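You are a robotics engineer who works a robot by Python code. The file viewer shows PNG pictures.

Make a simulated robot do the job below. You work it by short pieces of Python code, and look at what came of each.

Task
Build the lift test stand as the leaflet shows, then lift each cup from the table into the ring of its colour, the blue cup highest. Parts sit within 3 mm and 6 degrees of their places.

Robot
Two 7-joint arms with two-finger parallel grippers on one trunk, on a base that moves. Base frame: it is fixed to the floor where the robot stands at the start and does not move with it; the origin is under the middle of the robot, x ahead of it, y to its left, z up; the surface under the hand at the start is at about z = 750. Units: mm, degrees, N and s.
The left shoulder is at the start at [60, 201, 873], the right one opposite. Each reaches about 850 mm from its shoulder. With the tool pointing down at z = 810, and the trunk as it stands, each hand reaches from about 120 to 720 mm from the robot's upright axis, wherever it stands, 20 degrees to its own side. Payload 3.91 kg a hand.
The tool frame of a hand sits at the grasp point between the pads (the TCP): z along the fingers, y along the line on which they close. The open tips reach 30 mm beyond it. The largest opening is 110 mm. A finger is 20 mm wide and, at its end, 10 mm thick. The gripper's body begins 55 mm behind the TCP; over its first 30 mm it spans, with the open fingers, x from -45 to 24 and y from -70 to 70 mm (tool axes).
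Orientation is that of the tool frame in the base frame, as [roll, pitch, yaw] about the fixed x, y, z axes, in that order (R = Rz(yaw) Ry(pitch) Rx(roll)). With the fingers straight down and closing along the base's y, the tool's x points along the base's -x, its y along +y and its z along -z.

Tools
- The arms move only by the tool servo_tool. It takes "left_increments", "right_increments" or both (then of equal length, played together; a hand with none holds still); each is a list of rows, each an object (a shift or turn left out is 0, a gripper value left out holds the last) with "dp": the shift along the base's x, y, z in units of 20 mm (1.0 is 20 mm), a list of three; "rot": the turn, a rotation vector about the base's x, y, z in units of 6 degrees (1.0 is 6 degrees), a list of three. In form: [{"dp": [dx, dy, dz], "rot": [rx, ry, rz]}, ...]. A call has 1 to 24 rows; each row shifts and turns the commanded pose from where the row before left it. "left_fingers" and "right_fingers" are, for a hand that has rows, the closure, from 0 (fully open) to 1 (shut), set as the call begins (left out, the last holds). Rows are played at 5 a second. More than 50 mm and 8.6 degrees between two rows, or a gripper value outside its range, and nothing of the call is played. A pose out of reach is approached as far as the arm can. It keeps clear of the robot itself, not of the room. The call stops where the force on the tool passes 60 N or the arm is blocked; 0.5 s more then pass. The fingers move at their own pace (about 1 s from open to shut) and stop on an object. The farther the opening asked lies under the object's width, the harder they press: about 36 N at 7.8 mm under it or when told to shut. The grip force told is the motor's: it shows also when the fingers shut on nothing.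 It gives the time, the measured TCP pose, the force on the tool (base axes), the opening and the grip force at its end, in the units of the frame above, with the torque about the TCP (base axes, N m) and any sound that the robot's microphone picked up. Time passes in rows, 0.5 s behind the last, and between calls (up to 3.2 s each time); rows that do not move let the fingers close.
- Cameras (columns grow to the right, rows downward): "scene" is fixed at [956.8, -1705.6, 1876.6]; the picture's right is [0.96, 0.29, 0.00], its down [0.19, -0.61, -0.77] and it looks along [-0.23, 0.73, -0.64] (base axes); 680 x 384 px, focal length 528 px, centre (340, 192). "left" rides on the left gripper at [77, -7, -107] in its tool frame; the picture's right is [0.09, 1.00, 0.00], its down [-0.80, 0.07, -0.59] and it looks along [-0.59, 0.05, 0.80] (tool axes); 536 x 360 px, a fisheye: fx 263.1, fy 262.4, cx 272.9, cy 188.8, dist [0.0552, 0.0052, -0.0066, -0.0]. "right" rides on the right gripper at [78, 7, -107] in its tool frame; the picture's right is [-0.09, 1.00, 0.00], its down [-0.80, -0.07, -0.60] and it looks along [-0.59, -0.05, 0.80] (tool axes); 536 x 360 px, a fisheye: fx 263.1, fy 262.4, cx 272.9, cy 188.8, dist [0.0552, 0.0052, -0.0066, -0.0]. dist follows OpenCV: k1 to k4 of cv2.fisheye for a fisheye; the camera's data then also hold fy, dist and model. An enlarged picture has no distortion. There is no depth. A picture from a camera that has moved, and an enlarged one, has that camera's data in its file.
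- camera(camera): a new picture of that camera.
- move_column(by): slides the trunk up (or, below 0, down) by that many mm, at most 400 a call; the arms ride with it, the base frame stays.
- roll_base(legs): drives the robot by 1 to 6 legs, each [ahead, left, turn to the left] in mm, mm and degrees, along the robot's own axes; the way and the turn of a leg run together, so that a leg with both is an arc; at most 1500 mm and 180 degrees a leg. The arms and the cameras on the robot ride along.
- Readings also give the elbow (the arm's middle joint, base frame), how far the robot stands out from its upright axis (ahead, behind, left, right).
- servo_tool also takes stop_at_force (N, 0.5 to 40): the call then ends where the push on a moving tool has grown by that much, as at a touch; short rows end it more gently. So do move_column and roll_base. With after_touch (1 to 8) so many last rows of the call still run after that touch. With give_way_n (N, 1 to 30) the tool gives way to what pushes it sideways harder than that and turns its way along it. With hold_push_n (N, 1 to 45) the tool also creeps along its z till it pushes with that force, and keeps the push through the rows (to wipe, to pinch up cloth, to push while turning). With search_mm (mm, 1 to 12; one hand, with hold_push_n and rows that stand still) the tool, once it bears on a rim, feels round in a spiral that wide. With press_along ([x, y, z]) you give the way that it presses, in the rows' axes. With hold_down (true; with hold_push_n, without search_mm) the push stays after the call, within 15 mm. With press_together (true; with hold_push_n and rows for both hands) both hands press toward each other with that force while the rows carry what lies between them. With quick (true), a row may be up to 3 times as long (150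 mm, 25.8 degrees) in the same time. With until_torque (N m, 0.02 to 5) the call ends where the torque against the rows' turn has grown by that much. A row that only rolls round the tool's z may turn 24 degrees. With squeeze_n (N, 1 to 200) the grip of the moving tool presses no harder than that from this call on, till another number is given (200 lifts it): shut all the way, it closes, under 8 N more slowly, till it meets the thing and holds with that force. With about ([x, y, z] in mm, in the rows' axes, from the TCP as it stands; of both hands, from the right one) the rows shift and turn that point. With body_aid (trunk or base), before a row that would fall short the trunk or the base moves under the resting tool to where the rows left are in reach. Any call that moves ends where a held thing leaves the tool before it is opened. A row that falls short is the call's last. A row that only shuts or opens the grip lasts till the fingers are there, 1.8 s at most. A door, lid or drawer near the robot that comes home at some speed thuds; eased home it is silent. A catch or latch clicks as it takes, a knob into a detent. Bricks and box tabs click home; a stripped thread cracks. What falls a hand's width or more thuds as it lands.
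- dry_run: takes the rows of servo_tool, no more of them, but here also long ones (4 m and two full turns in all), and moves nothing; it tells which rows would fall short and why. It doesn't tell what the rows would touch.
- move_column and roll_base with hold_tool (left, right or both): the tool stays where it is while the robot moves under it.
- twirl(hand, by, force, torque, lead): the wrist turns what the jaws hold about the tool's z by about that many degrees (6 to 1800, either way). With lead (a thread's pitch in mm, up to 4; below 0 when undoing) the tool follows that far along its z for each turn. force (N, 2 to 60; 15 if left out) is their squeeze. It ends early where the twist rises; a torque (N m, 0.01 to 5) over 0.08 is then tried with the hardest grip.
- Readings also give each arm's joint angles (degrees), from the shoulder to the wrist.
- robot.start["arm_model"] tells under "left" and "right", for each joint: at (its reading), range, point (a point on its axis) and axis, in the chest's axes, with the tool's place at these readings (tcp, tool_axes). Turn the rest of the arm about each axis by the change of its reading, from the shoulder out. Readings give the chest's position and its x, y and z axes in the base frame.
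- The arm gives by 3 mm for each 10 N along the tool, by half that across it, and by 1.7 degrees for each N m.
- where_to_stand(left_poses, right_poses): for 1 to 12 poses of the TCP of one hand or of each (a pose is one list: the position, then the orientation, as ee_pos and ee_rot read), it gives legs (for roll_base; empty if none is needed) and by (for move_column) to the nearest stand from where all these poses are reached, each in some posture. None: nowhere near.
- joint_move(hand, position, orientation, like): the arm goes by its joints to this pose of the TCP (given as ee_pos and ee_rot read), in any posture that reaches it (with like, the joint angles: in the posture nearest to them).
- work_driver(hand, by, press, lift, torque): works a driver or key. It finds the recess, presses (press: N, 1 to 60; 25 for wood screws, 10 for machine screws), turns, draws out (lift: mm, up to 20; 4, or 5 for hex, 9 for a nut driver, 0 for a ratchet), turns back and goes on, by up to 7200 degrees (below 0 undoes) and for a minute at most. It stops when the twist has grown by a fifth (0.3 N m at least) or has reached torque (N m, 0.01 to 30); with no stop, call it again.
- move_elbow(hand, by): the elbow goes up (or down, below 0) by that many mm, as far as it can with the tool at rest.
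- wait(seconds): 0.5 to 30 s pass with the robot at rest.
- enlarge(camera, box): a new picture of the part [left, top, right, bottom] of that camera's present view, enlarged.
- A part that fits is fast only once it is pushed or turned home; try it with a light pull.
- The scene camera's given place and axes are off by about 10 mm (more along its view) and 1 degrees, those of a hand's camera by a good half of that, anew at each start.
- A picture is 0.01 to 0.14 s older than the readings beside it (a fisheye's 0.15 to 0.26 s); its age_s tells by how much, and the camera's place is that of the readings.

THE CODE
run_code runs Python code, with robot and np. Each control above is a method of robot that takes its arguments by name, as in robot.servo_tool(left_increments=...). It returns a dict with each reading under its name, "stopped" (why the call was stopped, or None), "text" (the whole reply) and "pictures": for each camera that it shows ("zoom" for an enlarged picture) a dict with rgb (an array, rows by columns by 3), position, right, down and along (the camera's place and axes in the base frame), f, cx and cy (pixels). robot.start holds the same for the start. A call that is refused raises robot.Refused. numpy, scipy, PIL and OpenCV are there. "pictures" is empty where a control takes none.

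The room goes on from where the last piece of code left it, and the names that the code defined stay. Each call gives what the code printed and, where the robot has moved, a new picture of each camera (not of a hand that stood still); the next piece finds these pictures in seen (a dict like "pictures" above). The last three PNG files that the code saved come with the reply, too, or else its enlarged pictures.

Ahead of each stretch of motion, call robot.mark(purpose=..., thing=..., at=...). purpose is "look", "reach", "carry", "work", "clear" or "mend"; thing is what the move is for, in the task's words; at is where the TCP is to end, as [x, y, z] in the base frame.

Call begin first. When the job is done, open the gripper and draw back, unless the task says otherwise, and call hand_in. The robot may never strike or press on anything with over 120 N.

Request:
begin()

```text
The code runs in /workdir/runs/start0.
time_s: 0.0
left_ee_pos: [443.1, -50.6, 1081.6]
left_ee_rot: [180.0, 0.0, 180.0]
left_force: [-0.1, -0.5, 0.3]
left_moment: [0.02, 0.03, -0.01]
left_finger_gap: 110.2
left_grasp_force: 0.0
left_joint angles: [-46.6, 42.9, -5.3, 36.9, -12.1, 113.5, 38.7]
left_elbow: [218.8, 129.6, 1161.0]
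right_ee_pos: [306.0, -414.0, 1026.9]
right_ee_rot: [179.9, -0.1, -180.0]
right_force: [-0.5, -0.9, 0.3]
right_moment: [0.0, 0.0, -0.04]
right_finger_gap: 110.0
right_grasp_force: 0.1
right_joint angles: [18.8, -8.1, 1.3, 83.9, -19.1, 97.5, -21.0]
right_elbow: [15.5, -300.9, 1191.9]
trunk travel left (down, up): [-317.0, 273.0]
robot x, y, heading: [-0.9, 0.4, -0.2]
stands out: [496.0, 287.0, 298.0, 484.0]
chest position: [0.3, -0.7, 872.9]
chest axes: [[1.0, 0.0, -0.0013], [0.0, 1.0, 0.0011], [0.0013, -0.0011, 1.0]]
at 0 s; pictures: scene, right, left
```

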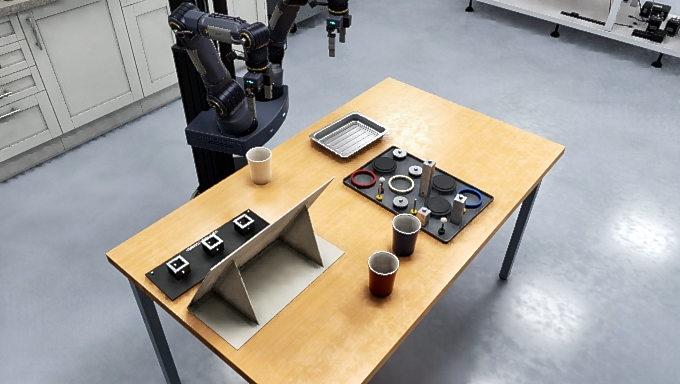

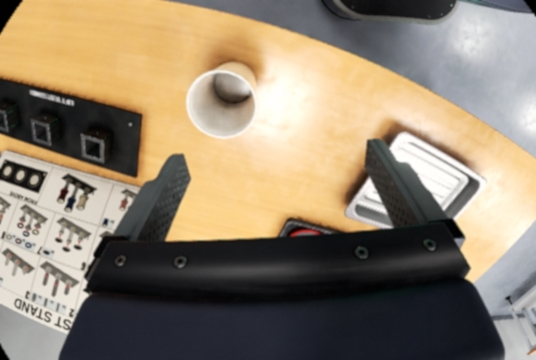

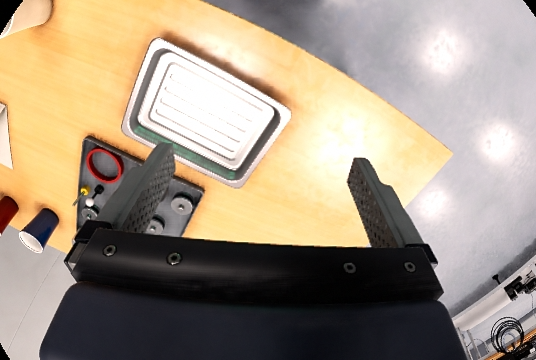

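```python
print(robot.start.keys())
for k,v in robot.start['pictures'].items():
    print(k,{a:b for a,b in v.items() if a!='rgb'})
print(robot.start['arm_model'])
r=robot.enlarge(camera='scene',box=[335,135,505,250])
r=robot.enlarge(camera='scene',box=[130,190,290,310])
r=robot.enlarge(camera='right',box=[0,140,150,340])
```

```text
dict_keys(['stopped', 'text', 'time_s', 'left_ee_pos', 'left_ee_rot', 'left_force', 'left_moment', 'left_finger_gap', 'left_grasp_force', 'left_joint angles', 'left_elbow', 'right_ee_pos', 'right_ee_rot', 'right_force', 'right_moment', 'right_finger_gap', 'right_grasp_force', 'right_joint angles', 'right_elbow', 'trunk travel left (down, up)', 'robot x, y, heading', 'stands out', 'chest position', 'chest axes', 'pictures', 'arm_model'])
scene {'position': array([  956.8, -1705.6,  1876.6]), 'right': array([0.9555, 0.2949, 0.    ]), 'down': array([ 0.1891, -0.6129, -0.7672]), 'along': array([-0.2262,  0.7331, -0.6414]), 'f': 527.5, 'cx': 340.0, 'cy': 192.0, 'age_s': 0.045}
right {'position': array([ 227.4, -407.1, 1133.5]), 'right': array([0.0874, 0.9962, 0.0013]), 'down': array([ 0.8004, -0.071 ,  0.5952]), 'along': array([ 0.593 , -0.051 , -0.8036]), 'f': 263.1, 'cx': 272.9, 'cy': 188.8, 'fy': 262.4, 'dist': array([ 0.0552,  0.0052, -0.0066, -0.    ]), 'model': 'fisheye', 'age_s': 0.182}
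left {'position': array([ 365.9,  -57.7, 1188.6]), 'right': array([-8.770e-02,  9.961e-01,  5.000e-04]), 'down': array([0.8016, 0.0704, 0.5938]), 'along': array([ 0.5914,  0.0525, -0.8047]), 'f': 263.1, 'cx': 272.9, 'cy': 188.8, 'fy': 262.4, 'dist': array([ 0.0552,  0.0052, -0.0066, -0.    ]), 'model': 'fisheye', 'age_s': 0.208}
{'left': {'at': [-46.57, 42.89, -5.33, 36.88, -12.12, 113.55, 38.65], 'range': [[-129.0, 129.0], [-84.0, 118.0], [-147.0, 147.0], [2.0, 152.0], [-164.0, 164.0], [-115.0, 115.0], [-172.0, 172.0]], 'point': [[59.1, 147.0, -151.0], [58.9, 202.3, 0.1], [106.2, 180.8, 87.1], [216.6, 130.7, 290.3], [288.0, 73.5, 330.4], [439.8, -47.8, 415.5], [439.9, -47.9, 345.5]], 'axis': [[-0.0012, 0.3439, 0.939], [0.7265, 0.6456, -0.2355], [-0.4668, 0.2121, -0.8586], [0.6765, 0.711, -0.1921], [-0.7153, 0.572, -0.4015], [0.6246, 0.781, 0.0001], [-0.0018, 0.0013, 1.0]], 'slides': [False, False, False, False, False, False, False], 'tcp': [440.2, -48.1, 210.5], 'tool_axes': [[-1.0, 0.0, -0.0018], [0.0, 1.0, -0.0013], [0.0018, -0.0013, -1.0]]}, 'right': {'at': [18.76, -8.07, 1.34, 83.89, -19.06, 97.49, -21.04], 'range': [[-129.0, 129.0], [-84.0, 118.0], [-147.0, 147.0], [2.0, 152.0], [-164.0, 164.0], [-115.0, 115.0], [-172.0, 172.0]], 'point': [[59.1, -145.4, -150.7], [58.9, -200.5, 0.5], [45.3, -230.5, 96.4], [13.5, -300.5, 320.2], [105.9, -336.1, 333.4], [302.2, -411.6, 361.4], [302.3, -411.6, 291.4]], 'axis': [[0.0012, 0.3419, -0.9398], [0.3211, 0.8898, 0.3242], [-0.1342, -0.2961, 0.9457], [0.2991, 0.8977, 0.3235], [0.9251, -0.3559, 0.1323], [0.3591, 0.9333, -0.0002], [0.0017, -0.0008, -1.0]], 'slides': [False, False, False, False, False, False, False], 'tcp': [302.5, -411.7, 156.4], 'tool_axes': [[-1.0, 0.0001, -0.0017], [0.0001, 1.0, -0.0008], [0.0017, -0.0008, -1.0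]]}}
at 0 s; pictures: 002_zoom.png, 003_zoom.png, 004_zoom.png
```

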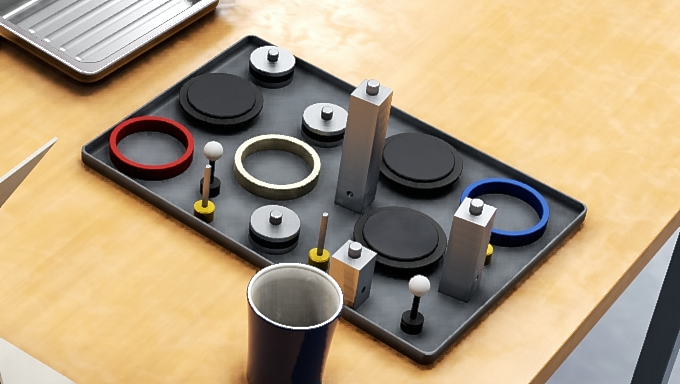

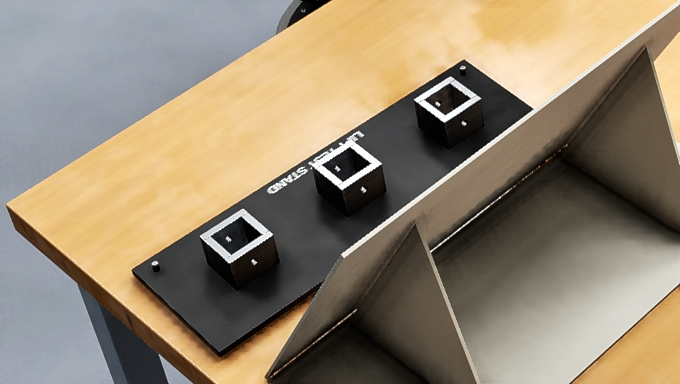

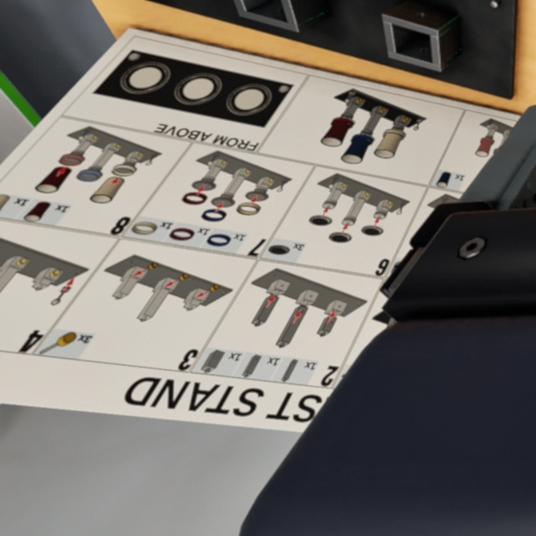

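```python
from PIL import Image
import cv2
def zoom(cam,box,name=None,rot=0,scale=1):
    r=robot.enlarge(camera=cam,box=box)
    p=r['pictures']['zoom']
    if name:
        im=Image.fromarray(p['rgb'])
        if rot: im=im.rotate(rot,expand=True)
        if scale!=1: im=im.resize((int(im.width*scale),int(im.height*scale)),Image.LANCZOS)
        im.save(name)
    return p
p=zoom('right',[0,145,70,215],'a.png',180,1.6)
print({a:b for a,b in p.items() if a!='rgb'},p['rgb'].shape)
p=zoom('right',[50,165,140,255],'b.png',180,1.6)
p=zoom('right',[0,215,90,305],'c.png',180,1.6)
```

```text
{'position': array([ 227.4, -407.1, 1133.5]), 'right': array([0.0874, 0.9962, 0.0013]), 'down': array([ 0.8004, -0.071 ,  0.5952]), 'along': array([ 0.593 , -0.051 , -0.8036]), 'f': 892.5, 'cx': 1363.5, 'cy': 312.5, 'age_s': 0.182} (536, 536, 3)
at 0 s; pictures: a.png, b.png, c.png
```

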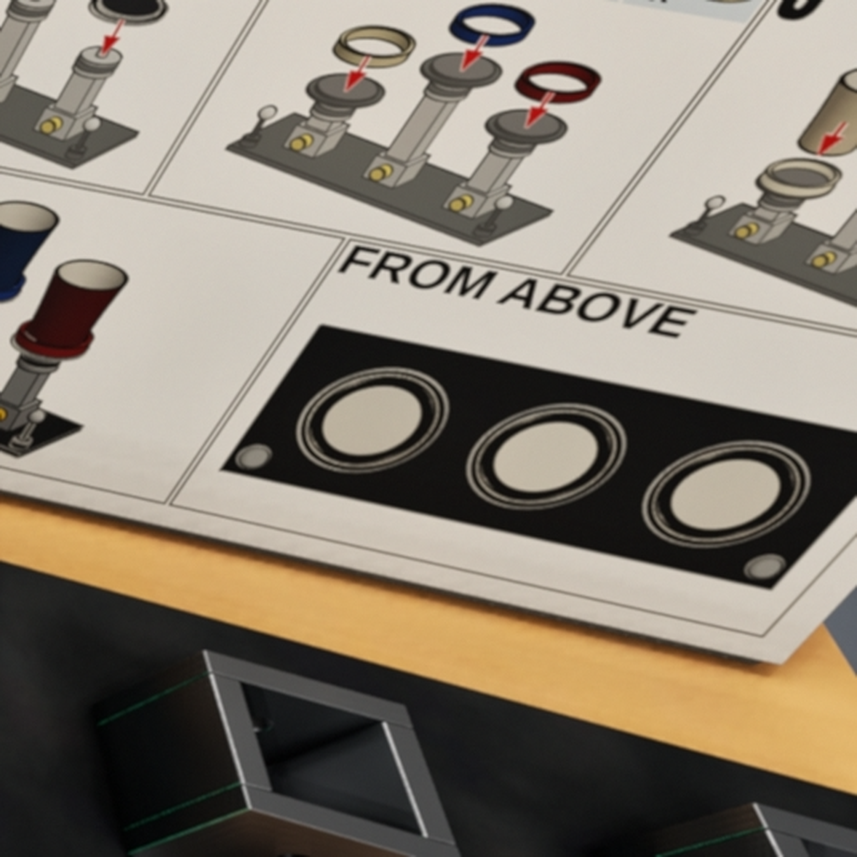

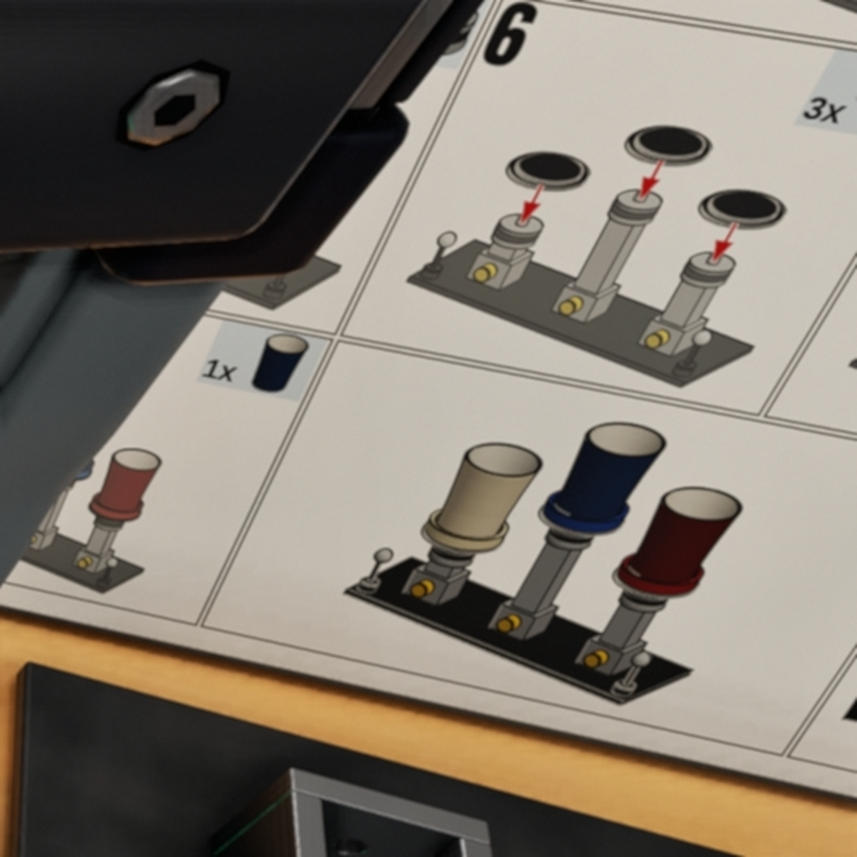

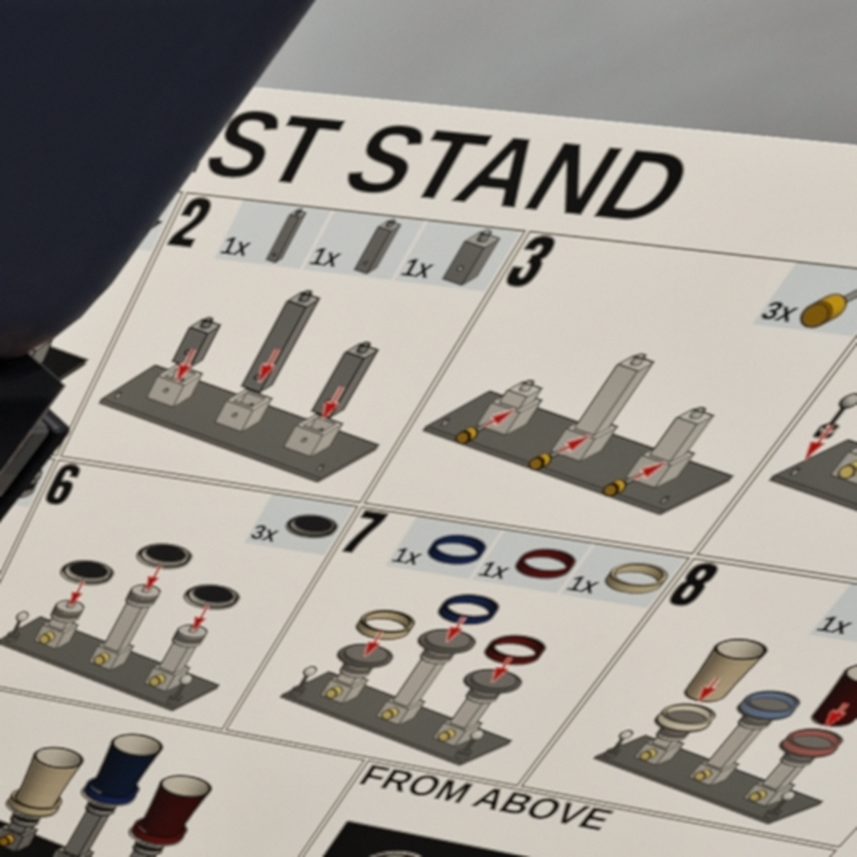

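```python
p=zoom('right',[0,205,50,290],'a.png',180,1.6)
p=zoom('scene',[340,160,430,225],'b.png',0,1.7)
p=zoom('scene',[405,175,500,245],'c.png',0,1.7)
```

```text
at 0 s; pictures: a.png, b.png, c.png
```

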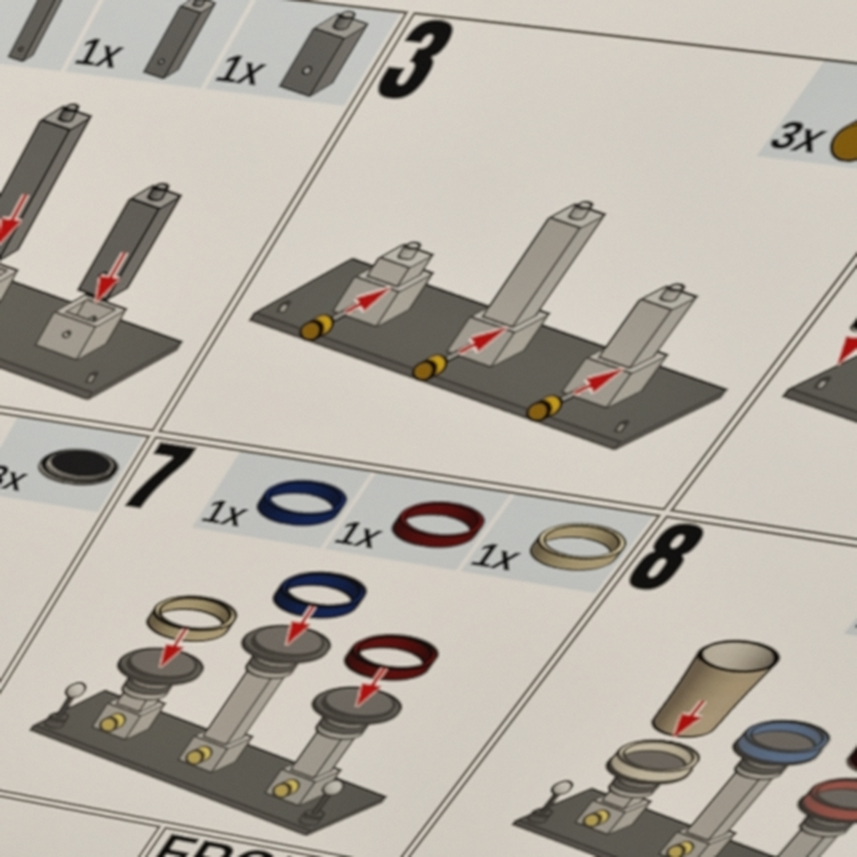

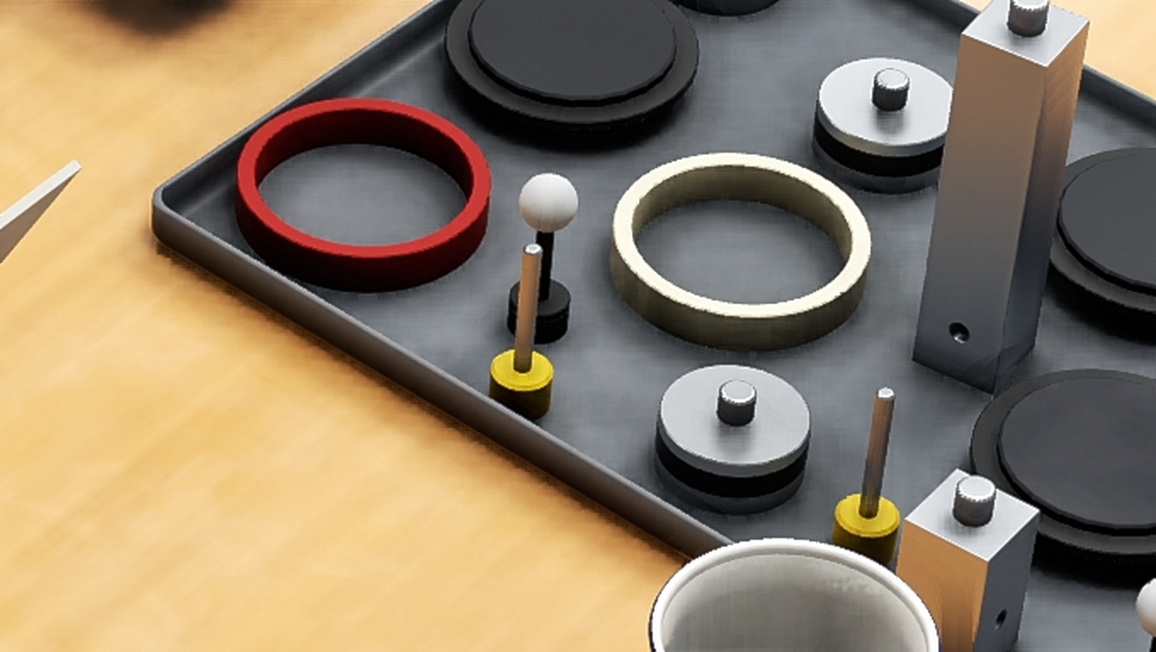

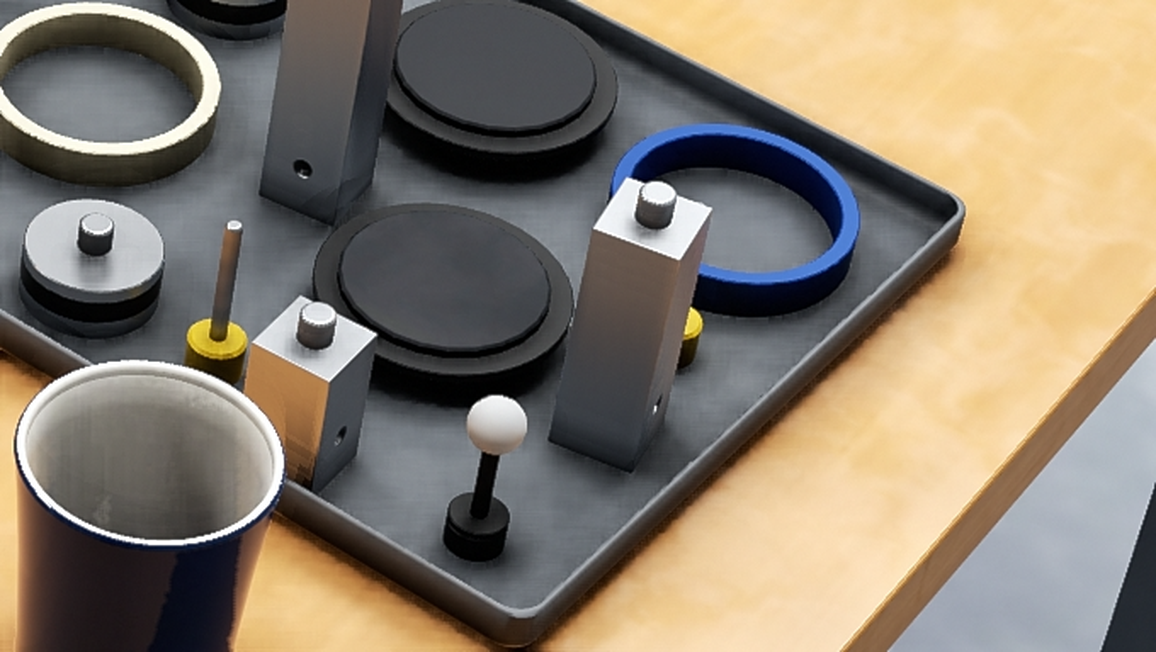

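```python
from scipy.spatial.transform import Rotation as Rot
from scipy.optimize import least_squares
np.set_printoptions(precision=1,suppress=True,linewidth=160)
def camR(p): return np.array([p['right'],p['down'],p['along']],float).T
def ray(p,u,v):
    if p.get('model')=='fisheye':
        K=np.array([[p['f'],0,p['cx']],[0,p['fy'],p['cy']],[0,0,1]])
        xd=(u-p['cx'])/p['f']; yd=(v-p['cy'])/p['fy']
        td=np.hypot(xd,yd); th=td; k=p['dist']
        for i in range(20):
            f=th*(1+k[0]*th**2+k[1]*th**4+k[2]*th**6+k[3]*th**8)-td
            df=1+3*k[0]*th**2+5*k[1]*th**4+7*k[2]*th**6+9*k[3]*th**8
            th-=f/df
        d=np.array([np.sin(th)*xd/max(td,1e-9),np.sin(th)*yd/max(td,1e-9),np.cos(th)])
    else:
        d=np.array([(u-p['cx'])/p['f'],(v-p['cy'])/p.get('fy',p['f']),1.0])
    d=camR(p)@d
    return d/np.linalg.norm(d)
def onz(p,u,v,z):
    d=ray(p,u,v); o=np.array(p['position'],float)
    return o+d*(z-o[2])/d[2]
def proj(p,X):
    X=np.atleast_2d(np.array(X,float))
    c=(X-np.array(p['position']))@camR(p)
    if p.get('model')=='fisheye':
        r=np.hypot(c[:,0],c[:,1]); th=np.arctan2(r,c[:,2]); k=p['dist']
        td=th*(1+k[0]*th**2+k[1]*th**4+k[2]*th**6+k[3]*th**8)
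        return np.stack([p['cx']+p['f']*td*c[:,0]/np.maximum(r,1e-9),p['cy']+p['fy']*td*c[:,1]/np.maximum(r,1e-9)],1)
    return np.stack([p['cx']+p['f']*c[:,0]/c[:,2],p['cy']+p.get('fy',p['f'])*c[:,1]/c[:,2]],1)
def tri(obs):
    A=np.zeros((3,3));b=np.zeros(3)
    for p,u,v in obs:
        d=ray(p,u,v);M=np.eye(3)-np.outer(d,d);A+=M;b+=M@np.array(p['position'])
    X=np.linalg.solve(A,b)
    return X,[float(np.linalg.norm((np.eye(3)-np.outer(ray(p,u,v),ray(p,u,v)))@(X-np.array(p['position'])))) for p,u,v in obs]
S0=robot.start['pictures']['scene'];R0=robot.start['pictures']['right'];L0=robot.start['pictures']['left']
for n,(u,v) in dict(t1=(106,254),t2=(389,77),t3=(565,147),p1=(145,274),p2=(172,298),p3=(250,209),tray1=(344,180),tray2=(395,146),tray3=(494,197),tray4=(445,241),cream=(261,180),red=(381,290),blue=(403,251),metal=(349,135),lf1=(237,349),lf2=(345,252),lf3=(188,309)).items():
    print(n,onz(S0,u,v,750))
def ortho(p,x0,x1,y0,y1,z,s=1.0):
    # picture: up = +x, left = +y
    xs=np.arange(x1,x0,-1/s);ys=np.arange(y1,y0,-1/s)
    Y,X=np.meshgrid(ys,xs)
    uv=proj(p,np.stack([X.ravel(),Y.ravel(),np.full(X.size,z)],1)).reshape(X.shape+(2,)).astype(np.float32)
    return cv2.remap(p['rgb'],uv[...,0],uv[...,1],cv2.INTER_CUBIC)
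def gridded(im,x0,x1,y0,y1,s,step=100):
    im=im.copy()
    for x in np.arange(np.ceil(x0/step)*step,x1,step):
        r=int(round((x1-x)*s));cv2.line(im,(0,r),(im.shape[1],r),(0,255,0),1);cv2.putText(im,str(int(x)),(2,r-2),0,0.4,(0,255,255),1)
    for y in np.arange(np.ceil(y0/step)*step,y1,step):
        c=int(round((y1-y)*s));cv2.line(im,(c,0),(c,im.shape[0]),(0,255,0),1);cv2.putText(im,str(int(y)),(c+2,12),0,0.4,(0,255,255),1)
    return im
for n,p in (('a',S0),('b',R0),('c',L0)):
    Image.fromarray(gridded(ortho(p,100,1100,-1150,400,750,0.8),100,1100,-1150,400,0.8)).save(n+'.png')
```

```text
t1 [ -10. -889.  750.]
t2 [532.3 418.9 750. ]
t3 [1280.    76.7  750. ]
p1 [ 142.2 -922.4  750. ]
p2 [ 259.4 -974.9  750. ]
p3 [ 308.8 -584.2  750. ]
tray1 [ 553.7 -352.7  750. ]
tray2 [ 676.2 -102.9  750. ]
tray3 [1051.5 -292.9  750. ]
tray4 [ 927.6 -543.9  750. ]
cream [ 282.2 -436.5  750. ]
red [ 788.9 -782.7  750. ]
blue [ 815.9 -621.5  750. ]
metal [492.2 -83.1 750. ]
lf1 [  495.  -1066.9   750. ]
lf2 [ 654.3 -675.6  750. ]
lf3 [ 318.8 -994.6  750. ]
at 0 s; pictures: a.png, b.png, c.png
```

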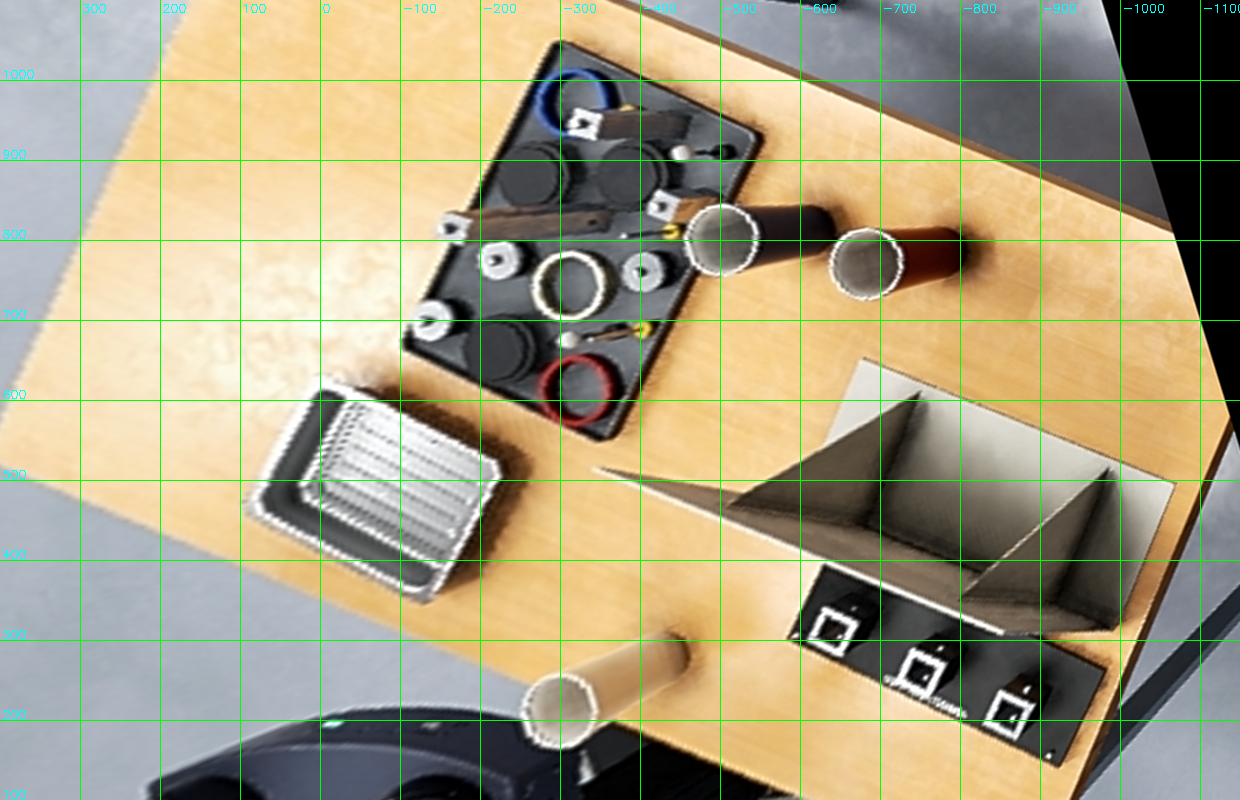

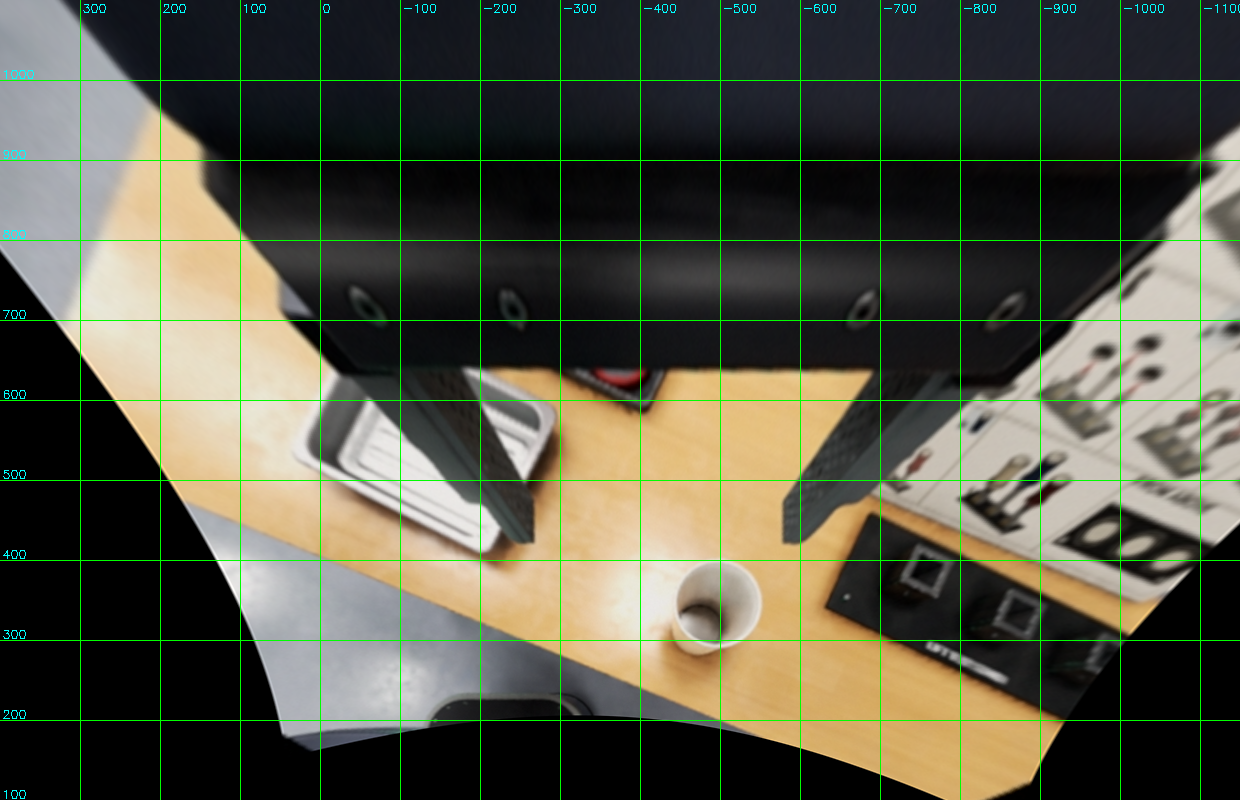

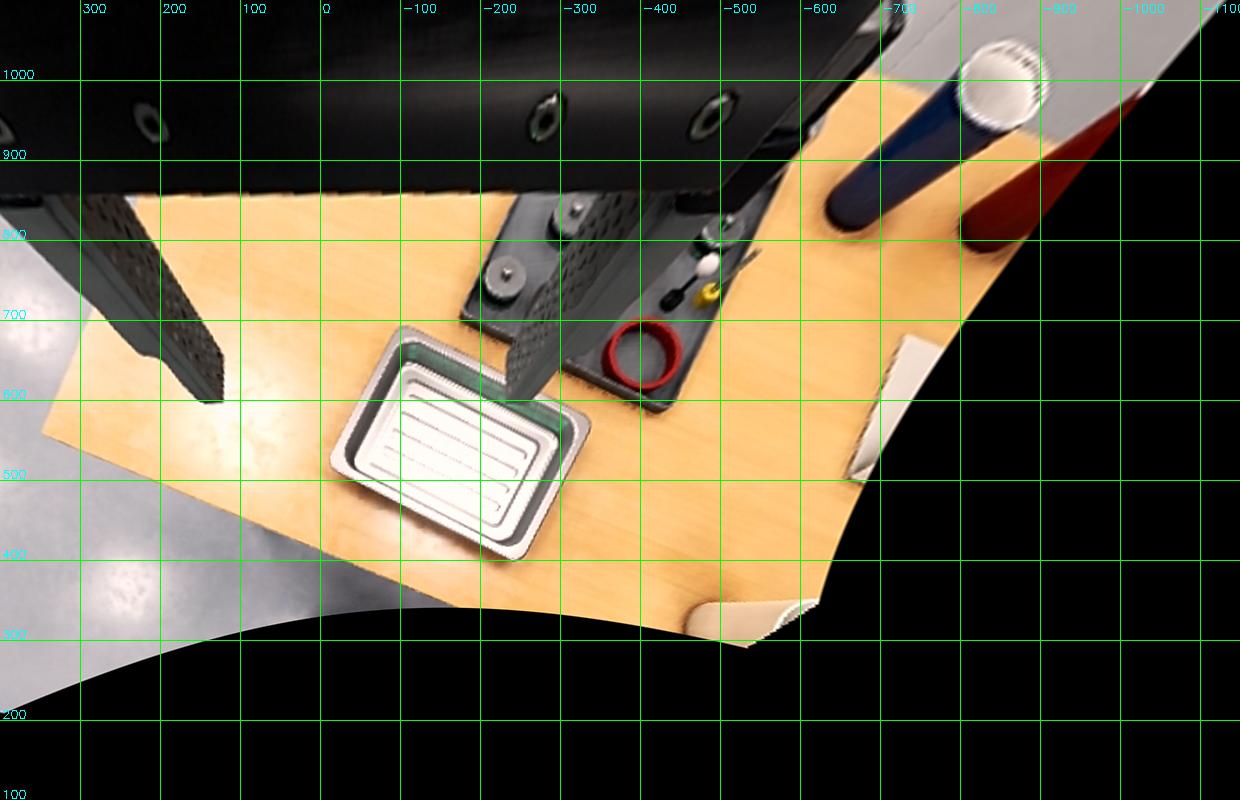

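```python
p=zoom('scene',[130,0,400,220],'a.png',0,1.7)
p=zoom('scene',[340,205,450,305],'b.png',0,1.5)
p=zoom('right',[170,40,290,160],'c.png',0,1.3)
```

```text
at 0 s; pictures: a.png, b.png, c.png
```

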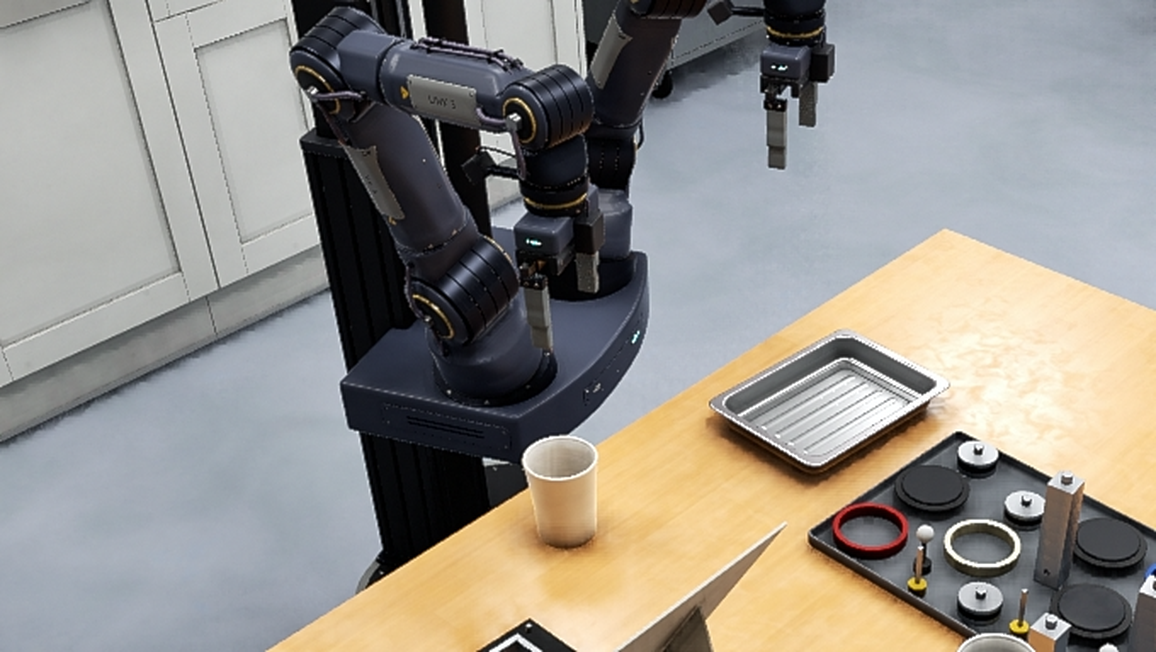

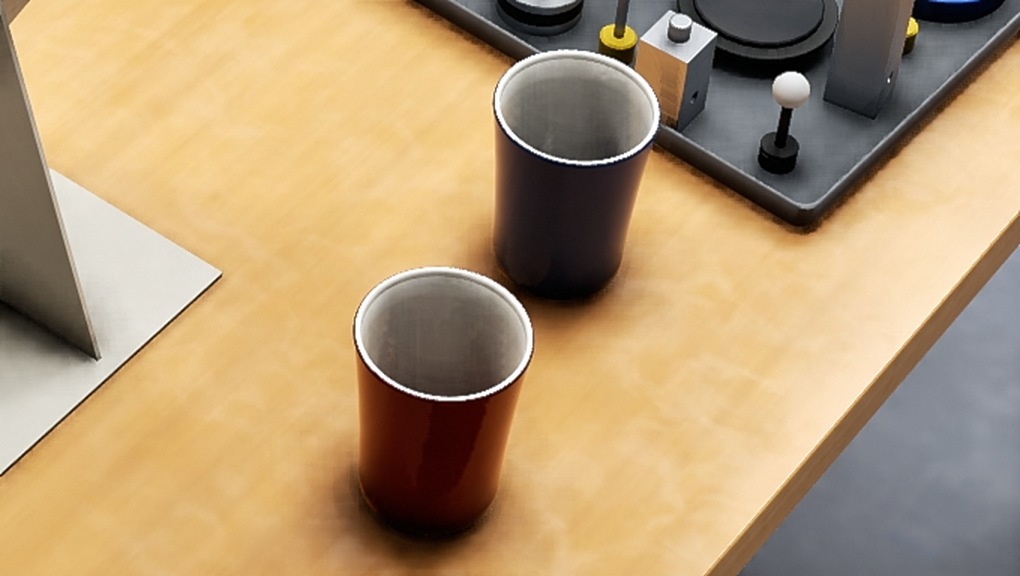

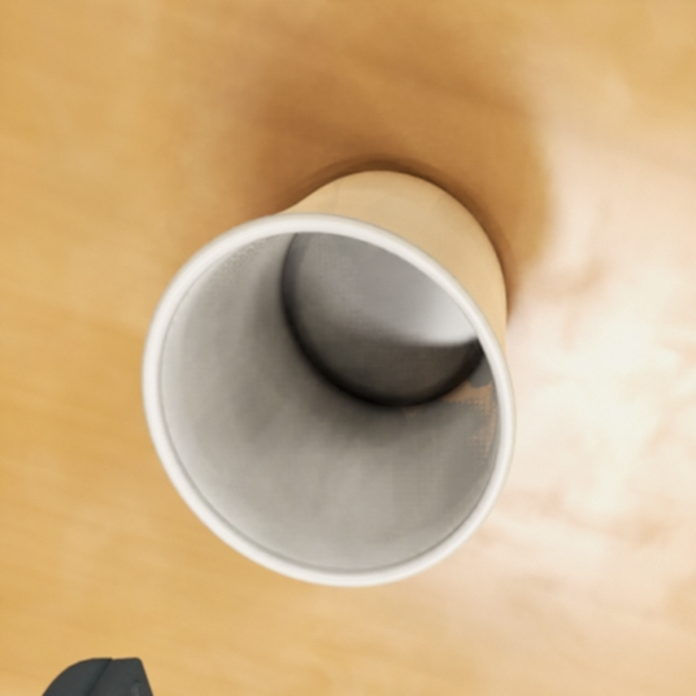

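```python
Z={}
def zm(name,cam,box):
    Z[name]=robot.enlarge(camera=cam,box=box)['pictures']['zoom']; return Z[name]
def show(name,fn,scale=2,pts=None,crop=None,gamma=1.0,lines=None,ticks=50):
    p=Z[name] if isinstance(name,str) else name
    im=p['rgb']
    if gamma!=1: im=(255*(im/255.0)**gamma).astype(np.uint8)
    x0,y0,x1,y1=crop if crop else (0,0,im.shape[1],im.shape[0])
    x0,y0=max(0,int(x0)),max(0,int(y0));x1,y1=min(im.shape[1],int(x1)),min(im.shape[0],int(y1))
    im=cv2.resize(np.ascontiguousarray(im[y0:y1,x0:x1]),None,fx=scale,fy=scale,interpolation=cv2.INTER_CUBIC)
    # coordinates: pixel edge convention (u=0 is left edge of picture)
    T=lambda u,v:(int(round(((u-x0)*scale-0.5)*16)),int(round(((v-y0)*scale-0.5)*16)))
    if ticks:
        for u in range(int(np.ceil(x0/ticks))*ticks,x1,ticks):
            c=int((u-x0)*scale);cv2.line(im,(c,0),(c,8),(0,255,0),1);cv2.putText(im,str(u),(c+2,18),0,0.4,(0,255,0),1)
        for v in range(int(np.ceil(y0/ticks))*ticks,y1,ticks):
            c=int((v-y0)*scale);cv2.line(im,(0,c),(8,c),(0,255,0),1);cv2.putText(im,str(v),(10,c+4),0,0.4,(0,255,0),1)
    if lines:
        for l in lines:
            cv2.polylines(im,[np.array([T(*q) for q in l],np.int32)],False,(255,0,255),1,cv2.LINE_AA,4)
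    if pts is not None:
        for q in pts: cv2.circle(im,T(*q),24,(0,255,0),-1,cv2.LINE_AA,4)
    Image.fromarray(im).save(fn)
zm('r_pl','right',[0,65,150,190]);show('r_pl','a.png',2,gamma=0.7)
zm('s_pl','scene',[140,203,280,303]);show('s_pl','b.png',2,gamma=0.7)
zm('l_tr','left',[60,125,215,245]);show('l_tr','c.png',2,gamma=0.8)
for k in Z: print(k,Z[k]['rgb'].shape,Z[k]['f'],Z[k]['cx'],Z[k]['cy'])
```

```text
r_pl (536, 536, 3) 453.0 761.2 439.5
s_pl (384, 680, 3) 2025.7 839.2 -42.2
l_tr (536, 536, 3) 676.4 686.6 280.5
at 0 s; pictures: a.png, b.png, c.png
```

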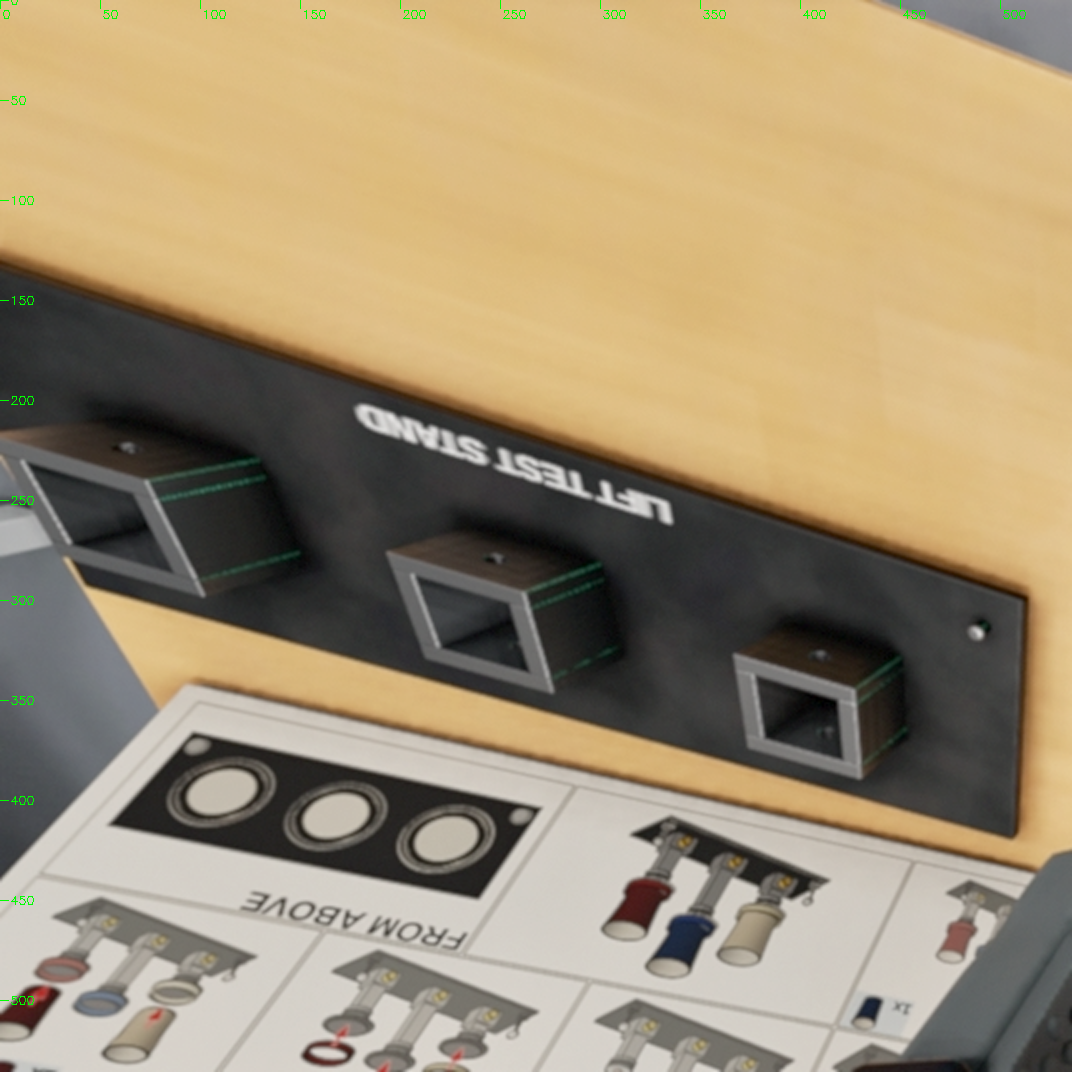

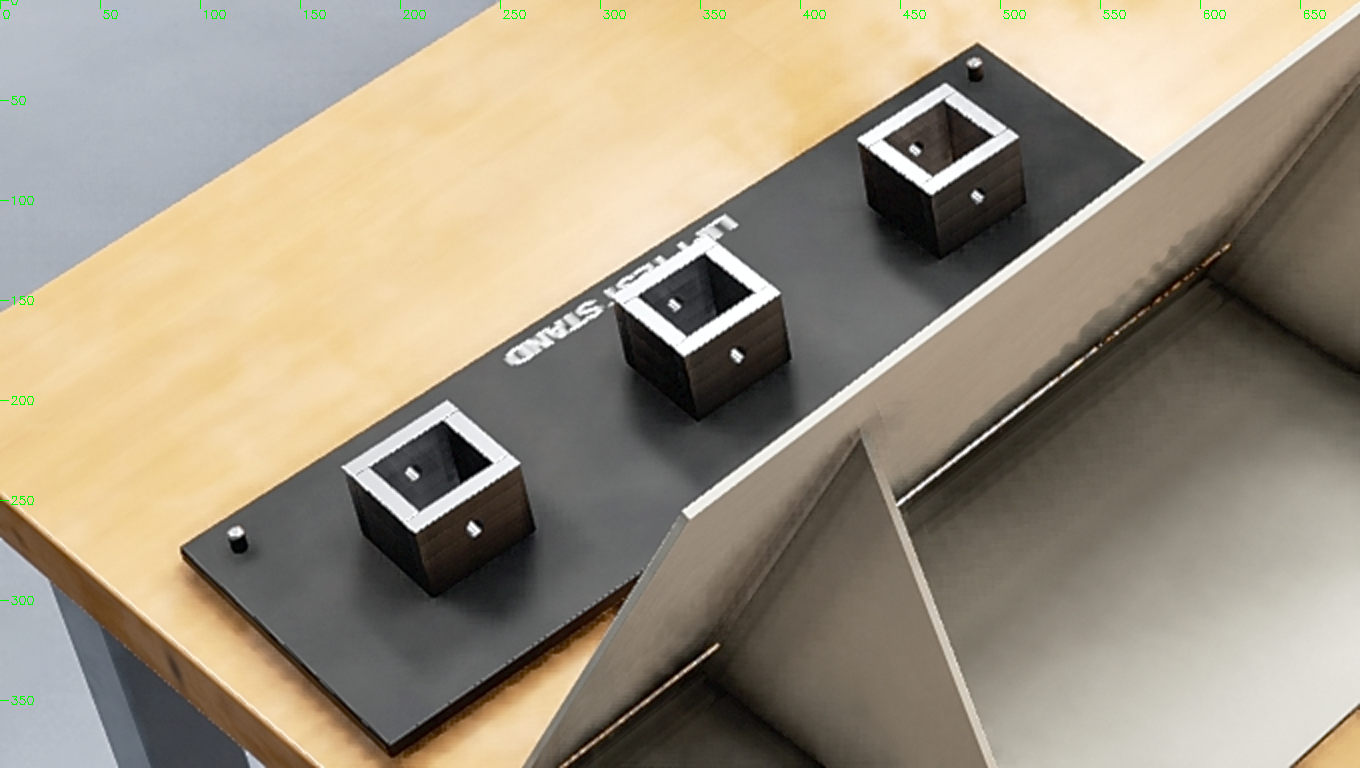

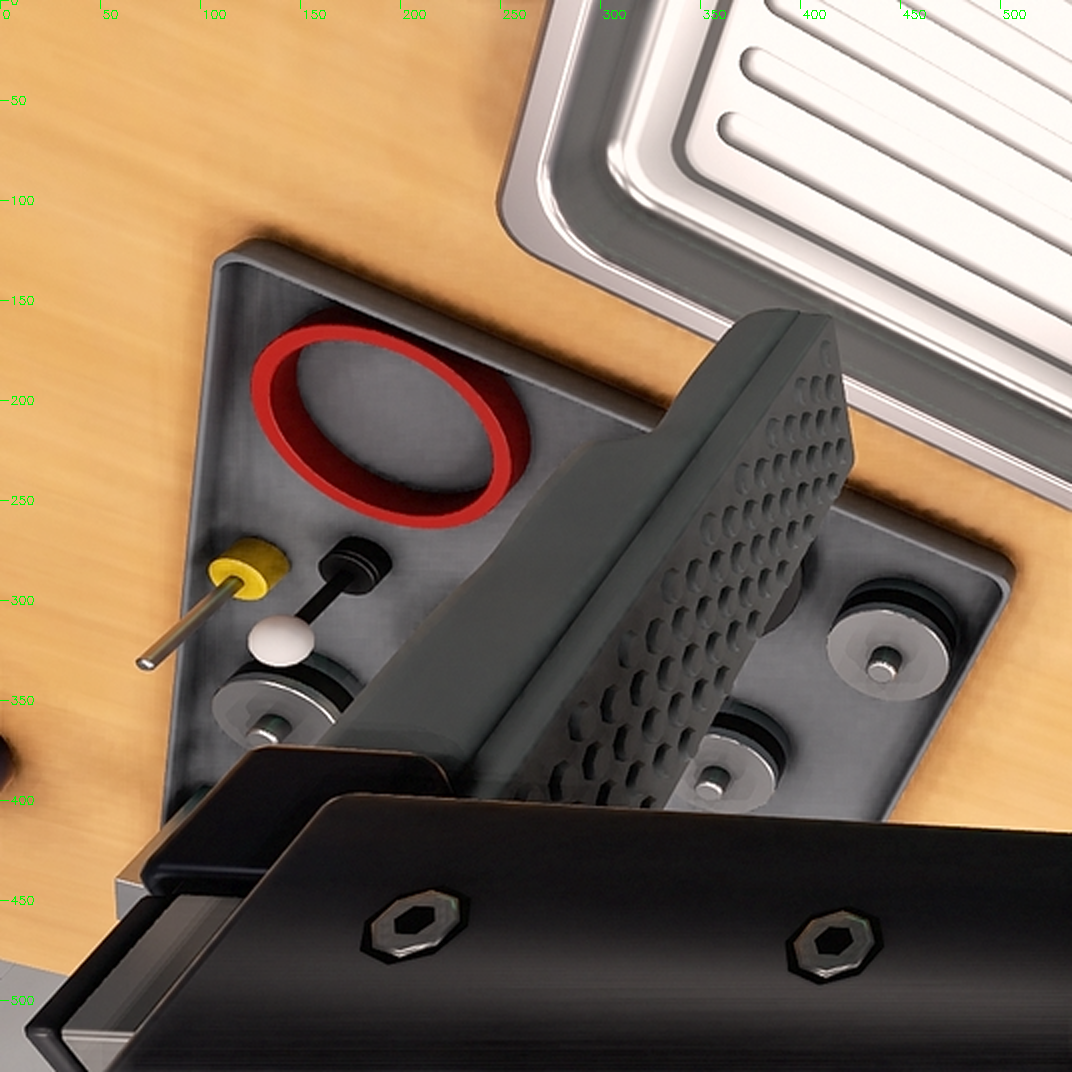

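```python
zm('s_t1','scene',[338,140,452,204]);show('s_t1','a.png',2,gamma=0.8)
zm('s_t2','scene',[385,180,499,244]);show('s_t2','b.png',2,gamma=0.8)
zm('s_gr','scene',[235,5,365,110]);show('s_gr','c.png',2,gamma=0.6)
```

```text
at 0 s; pictures: a.png, b.png, c.png
```

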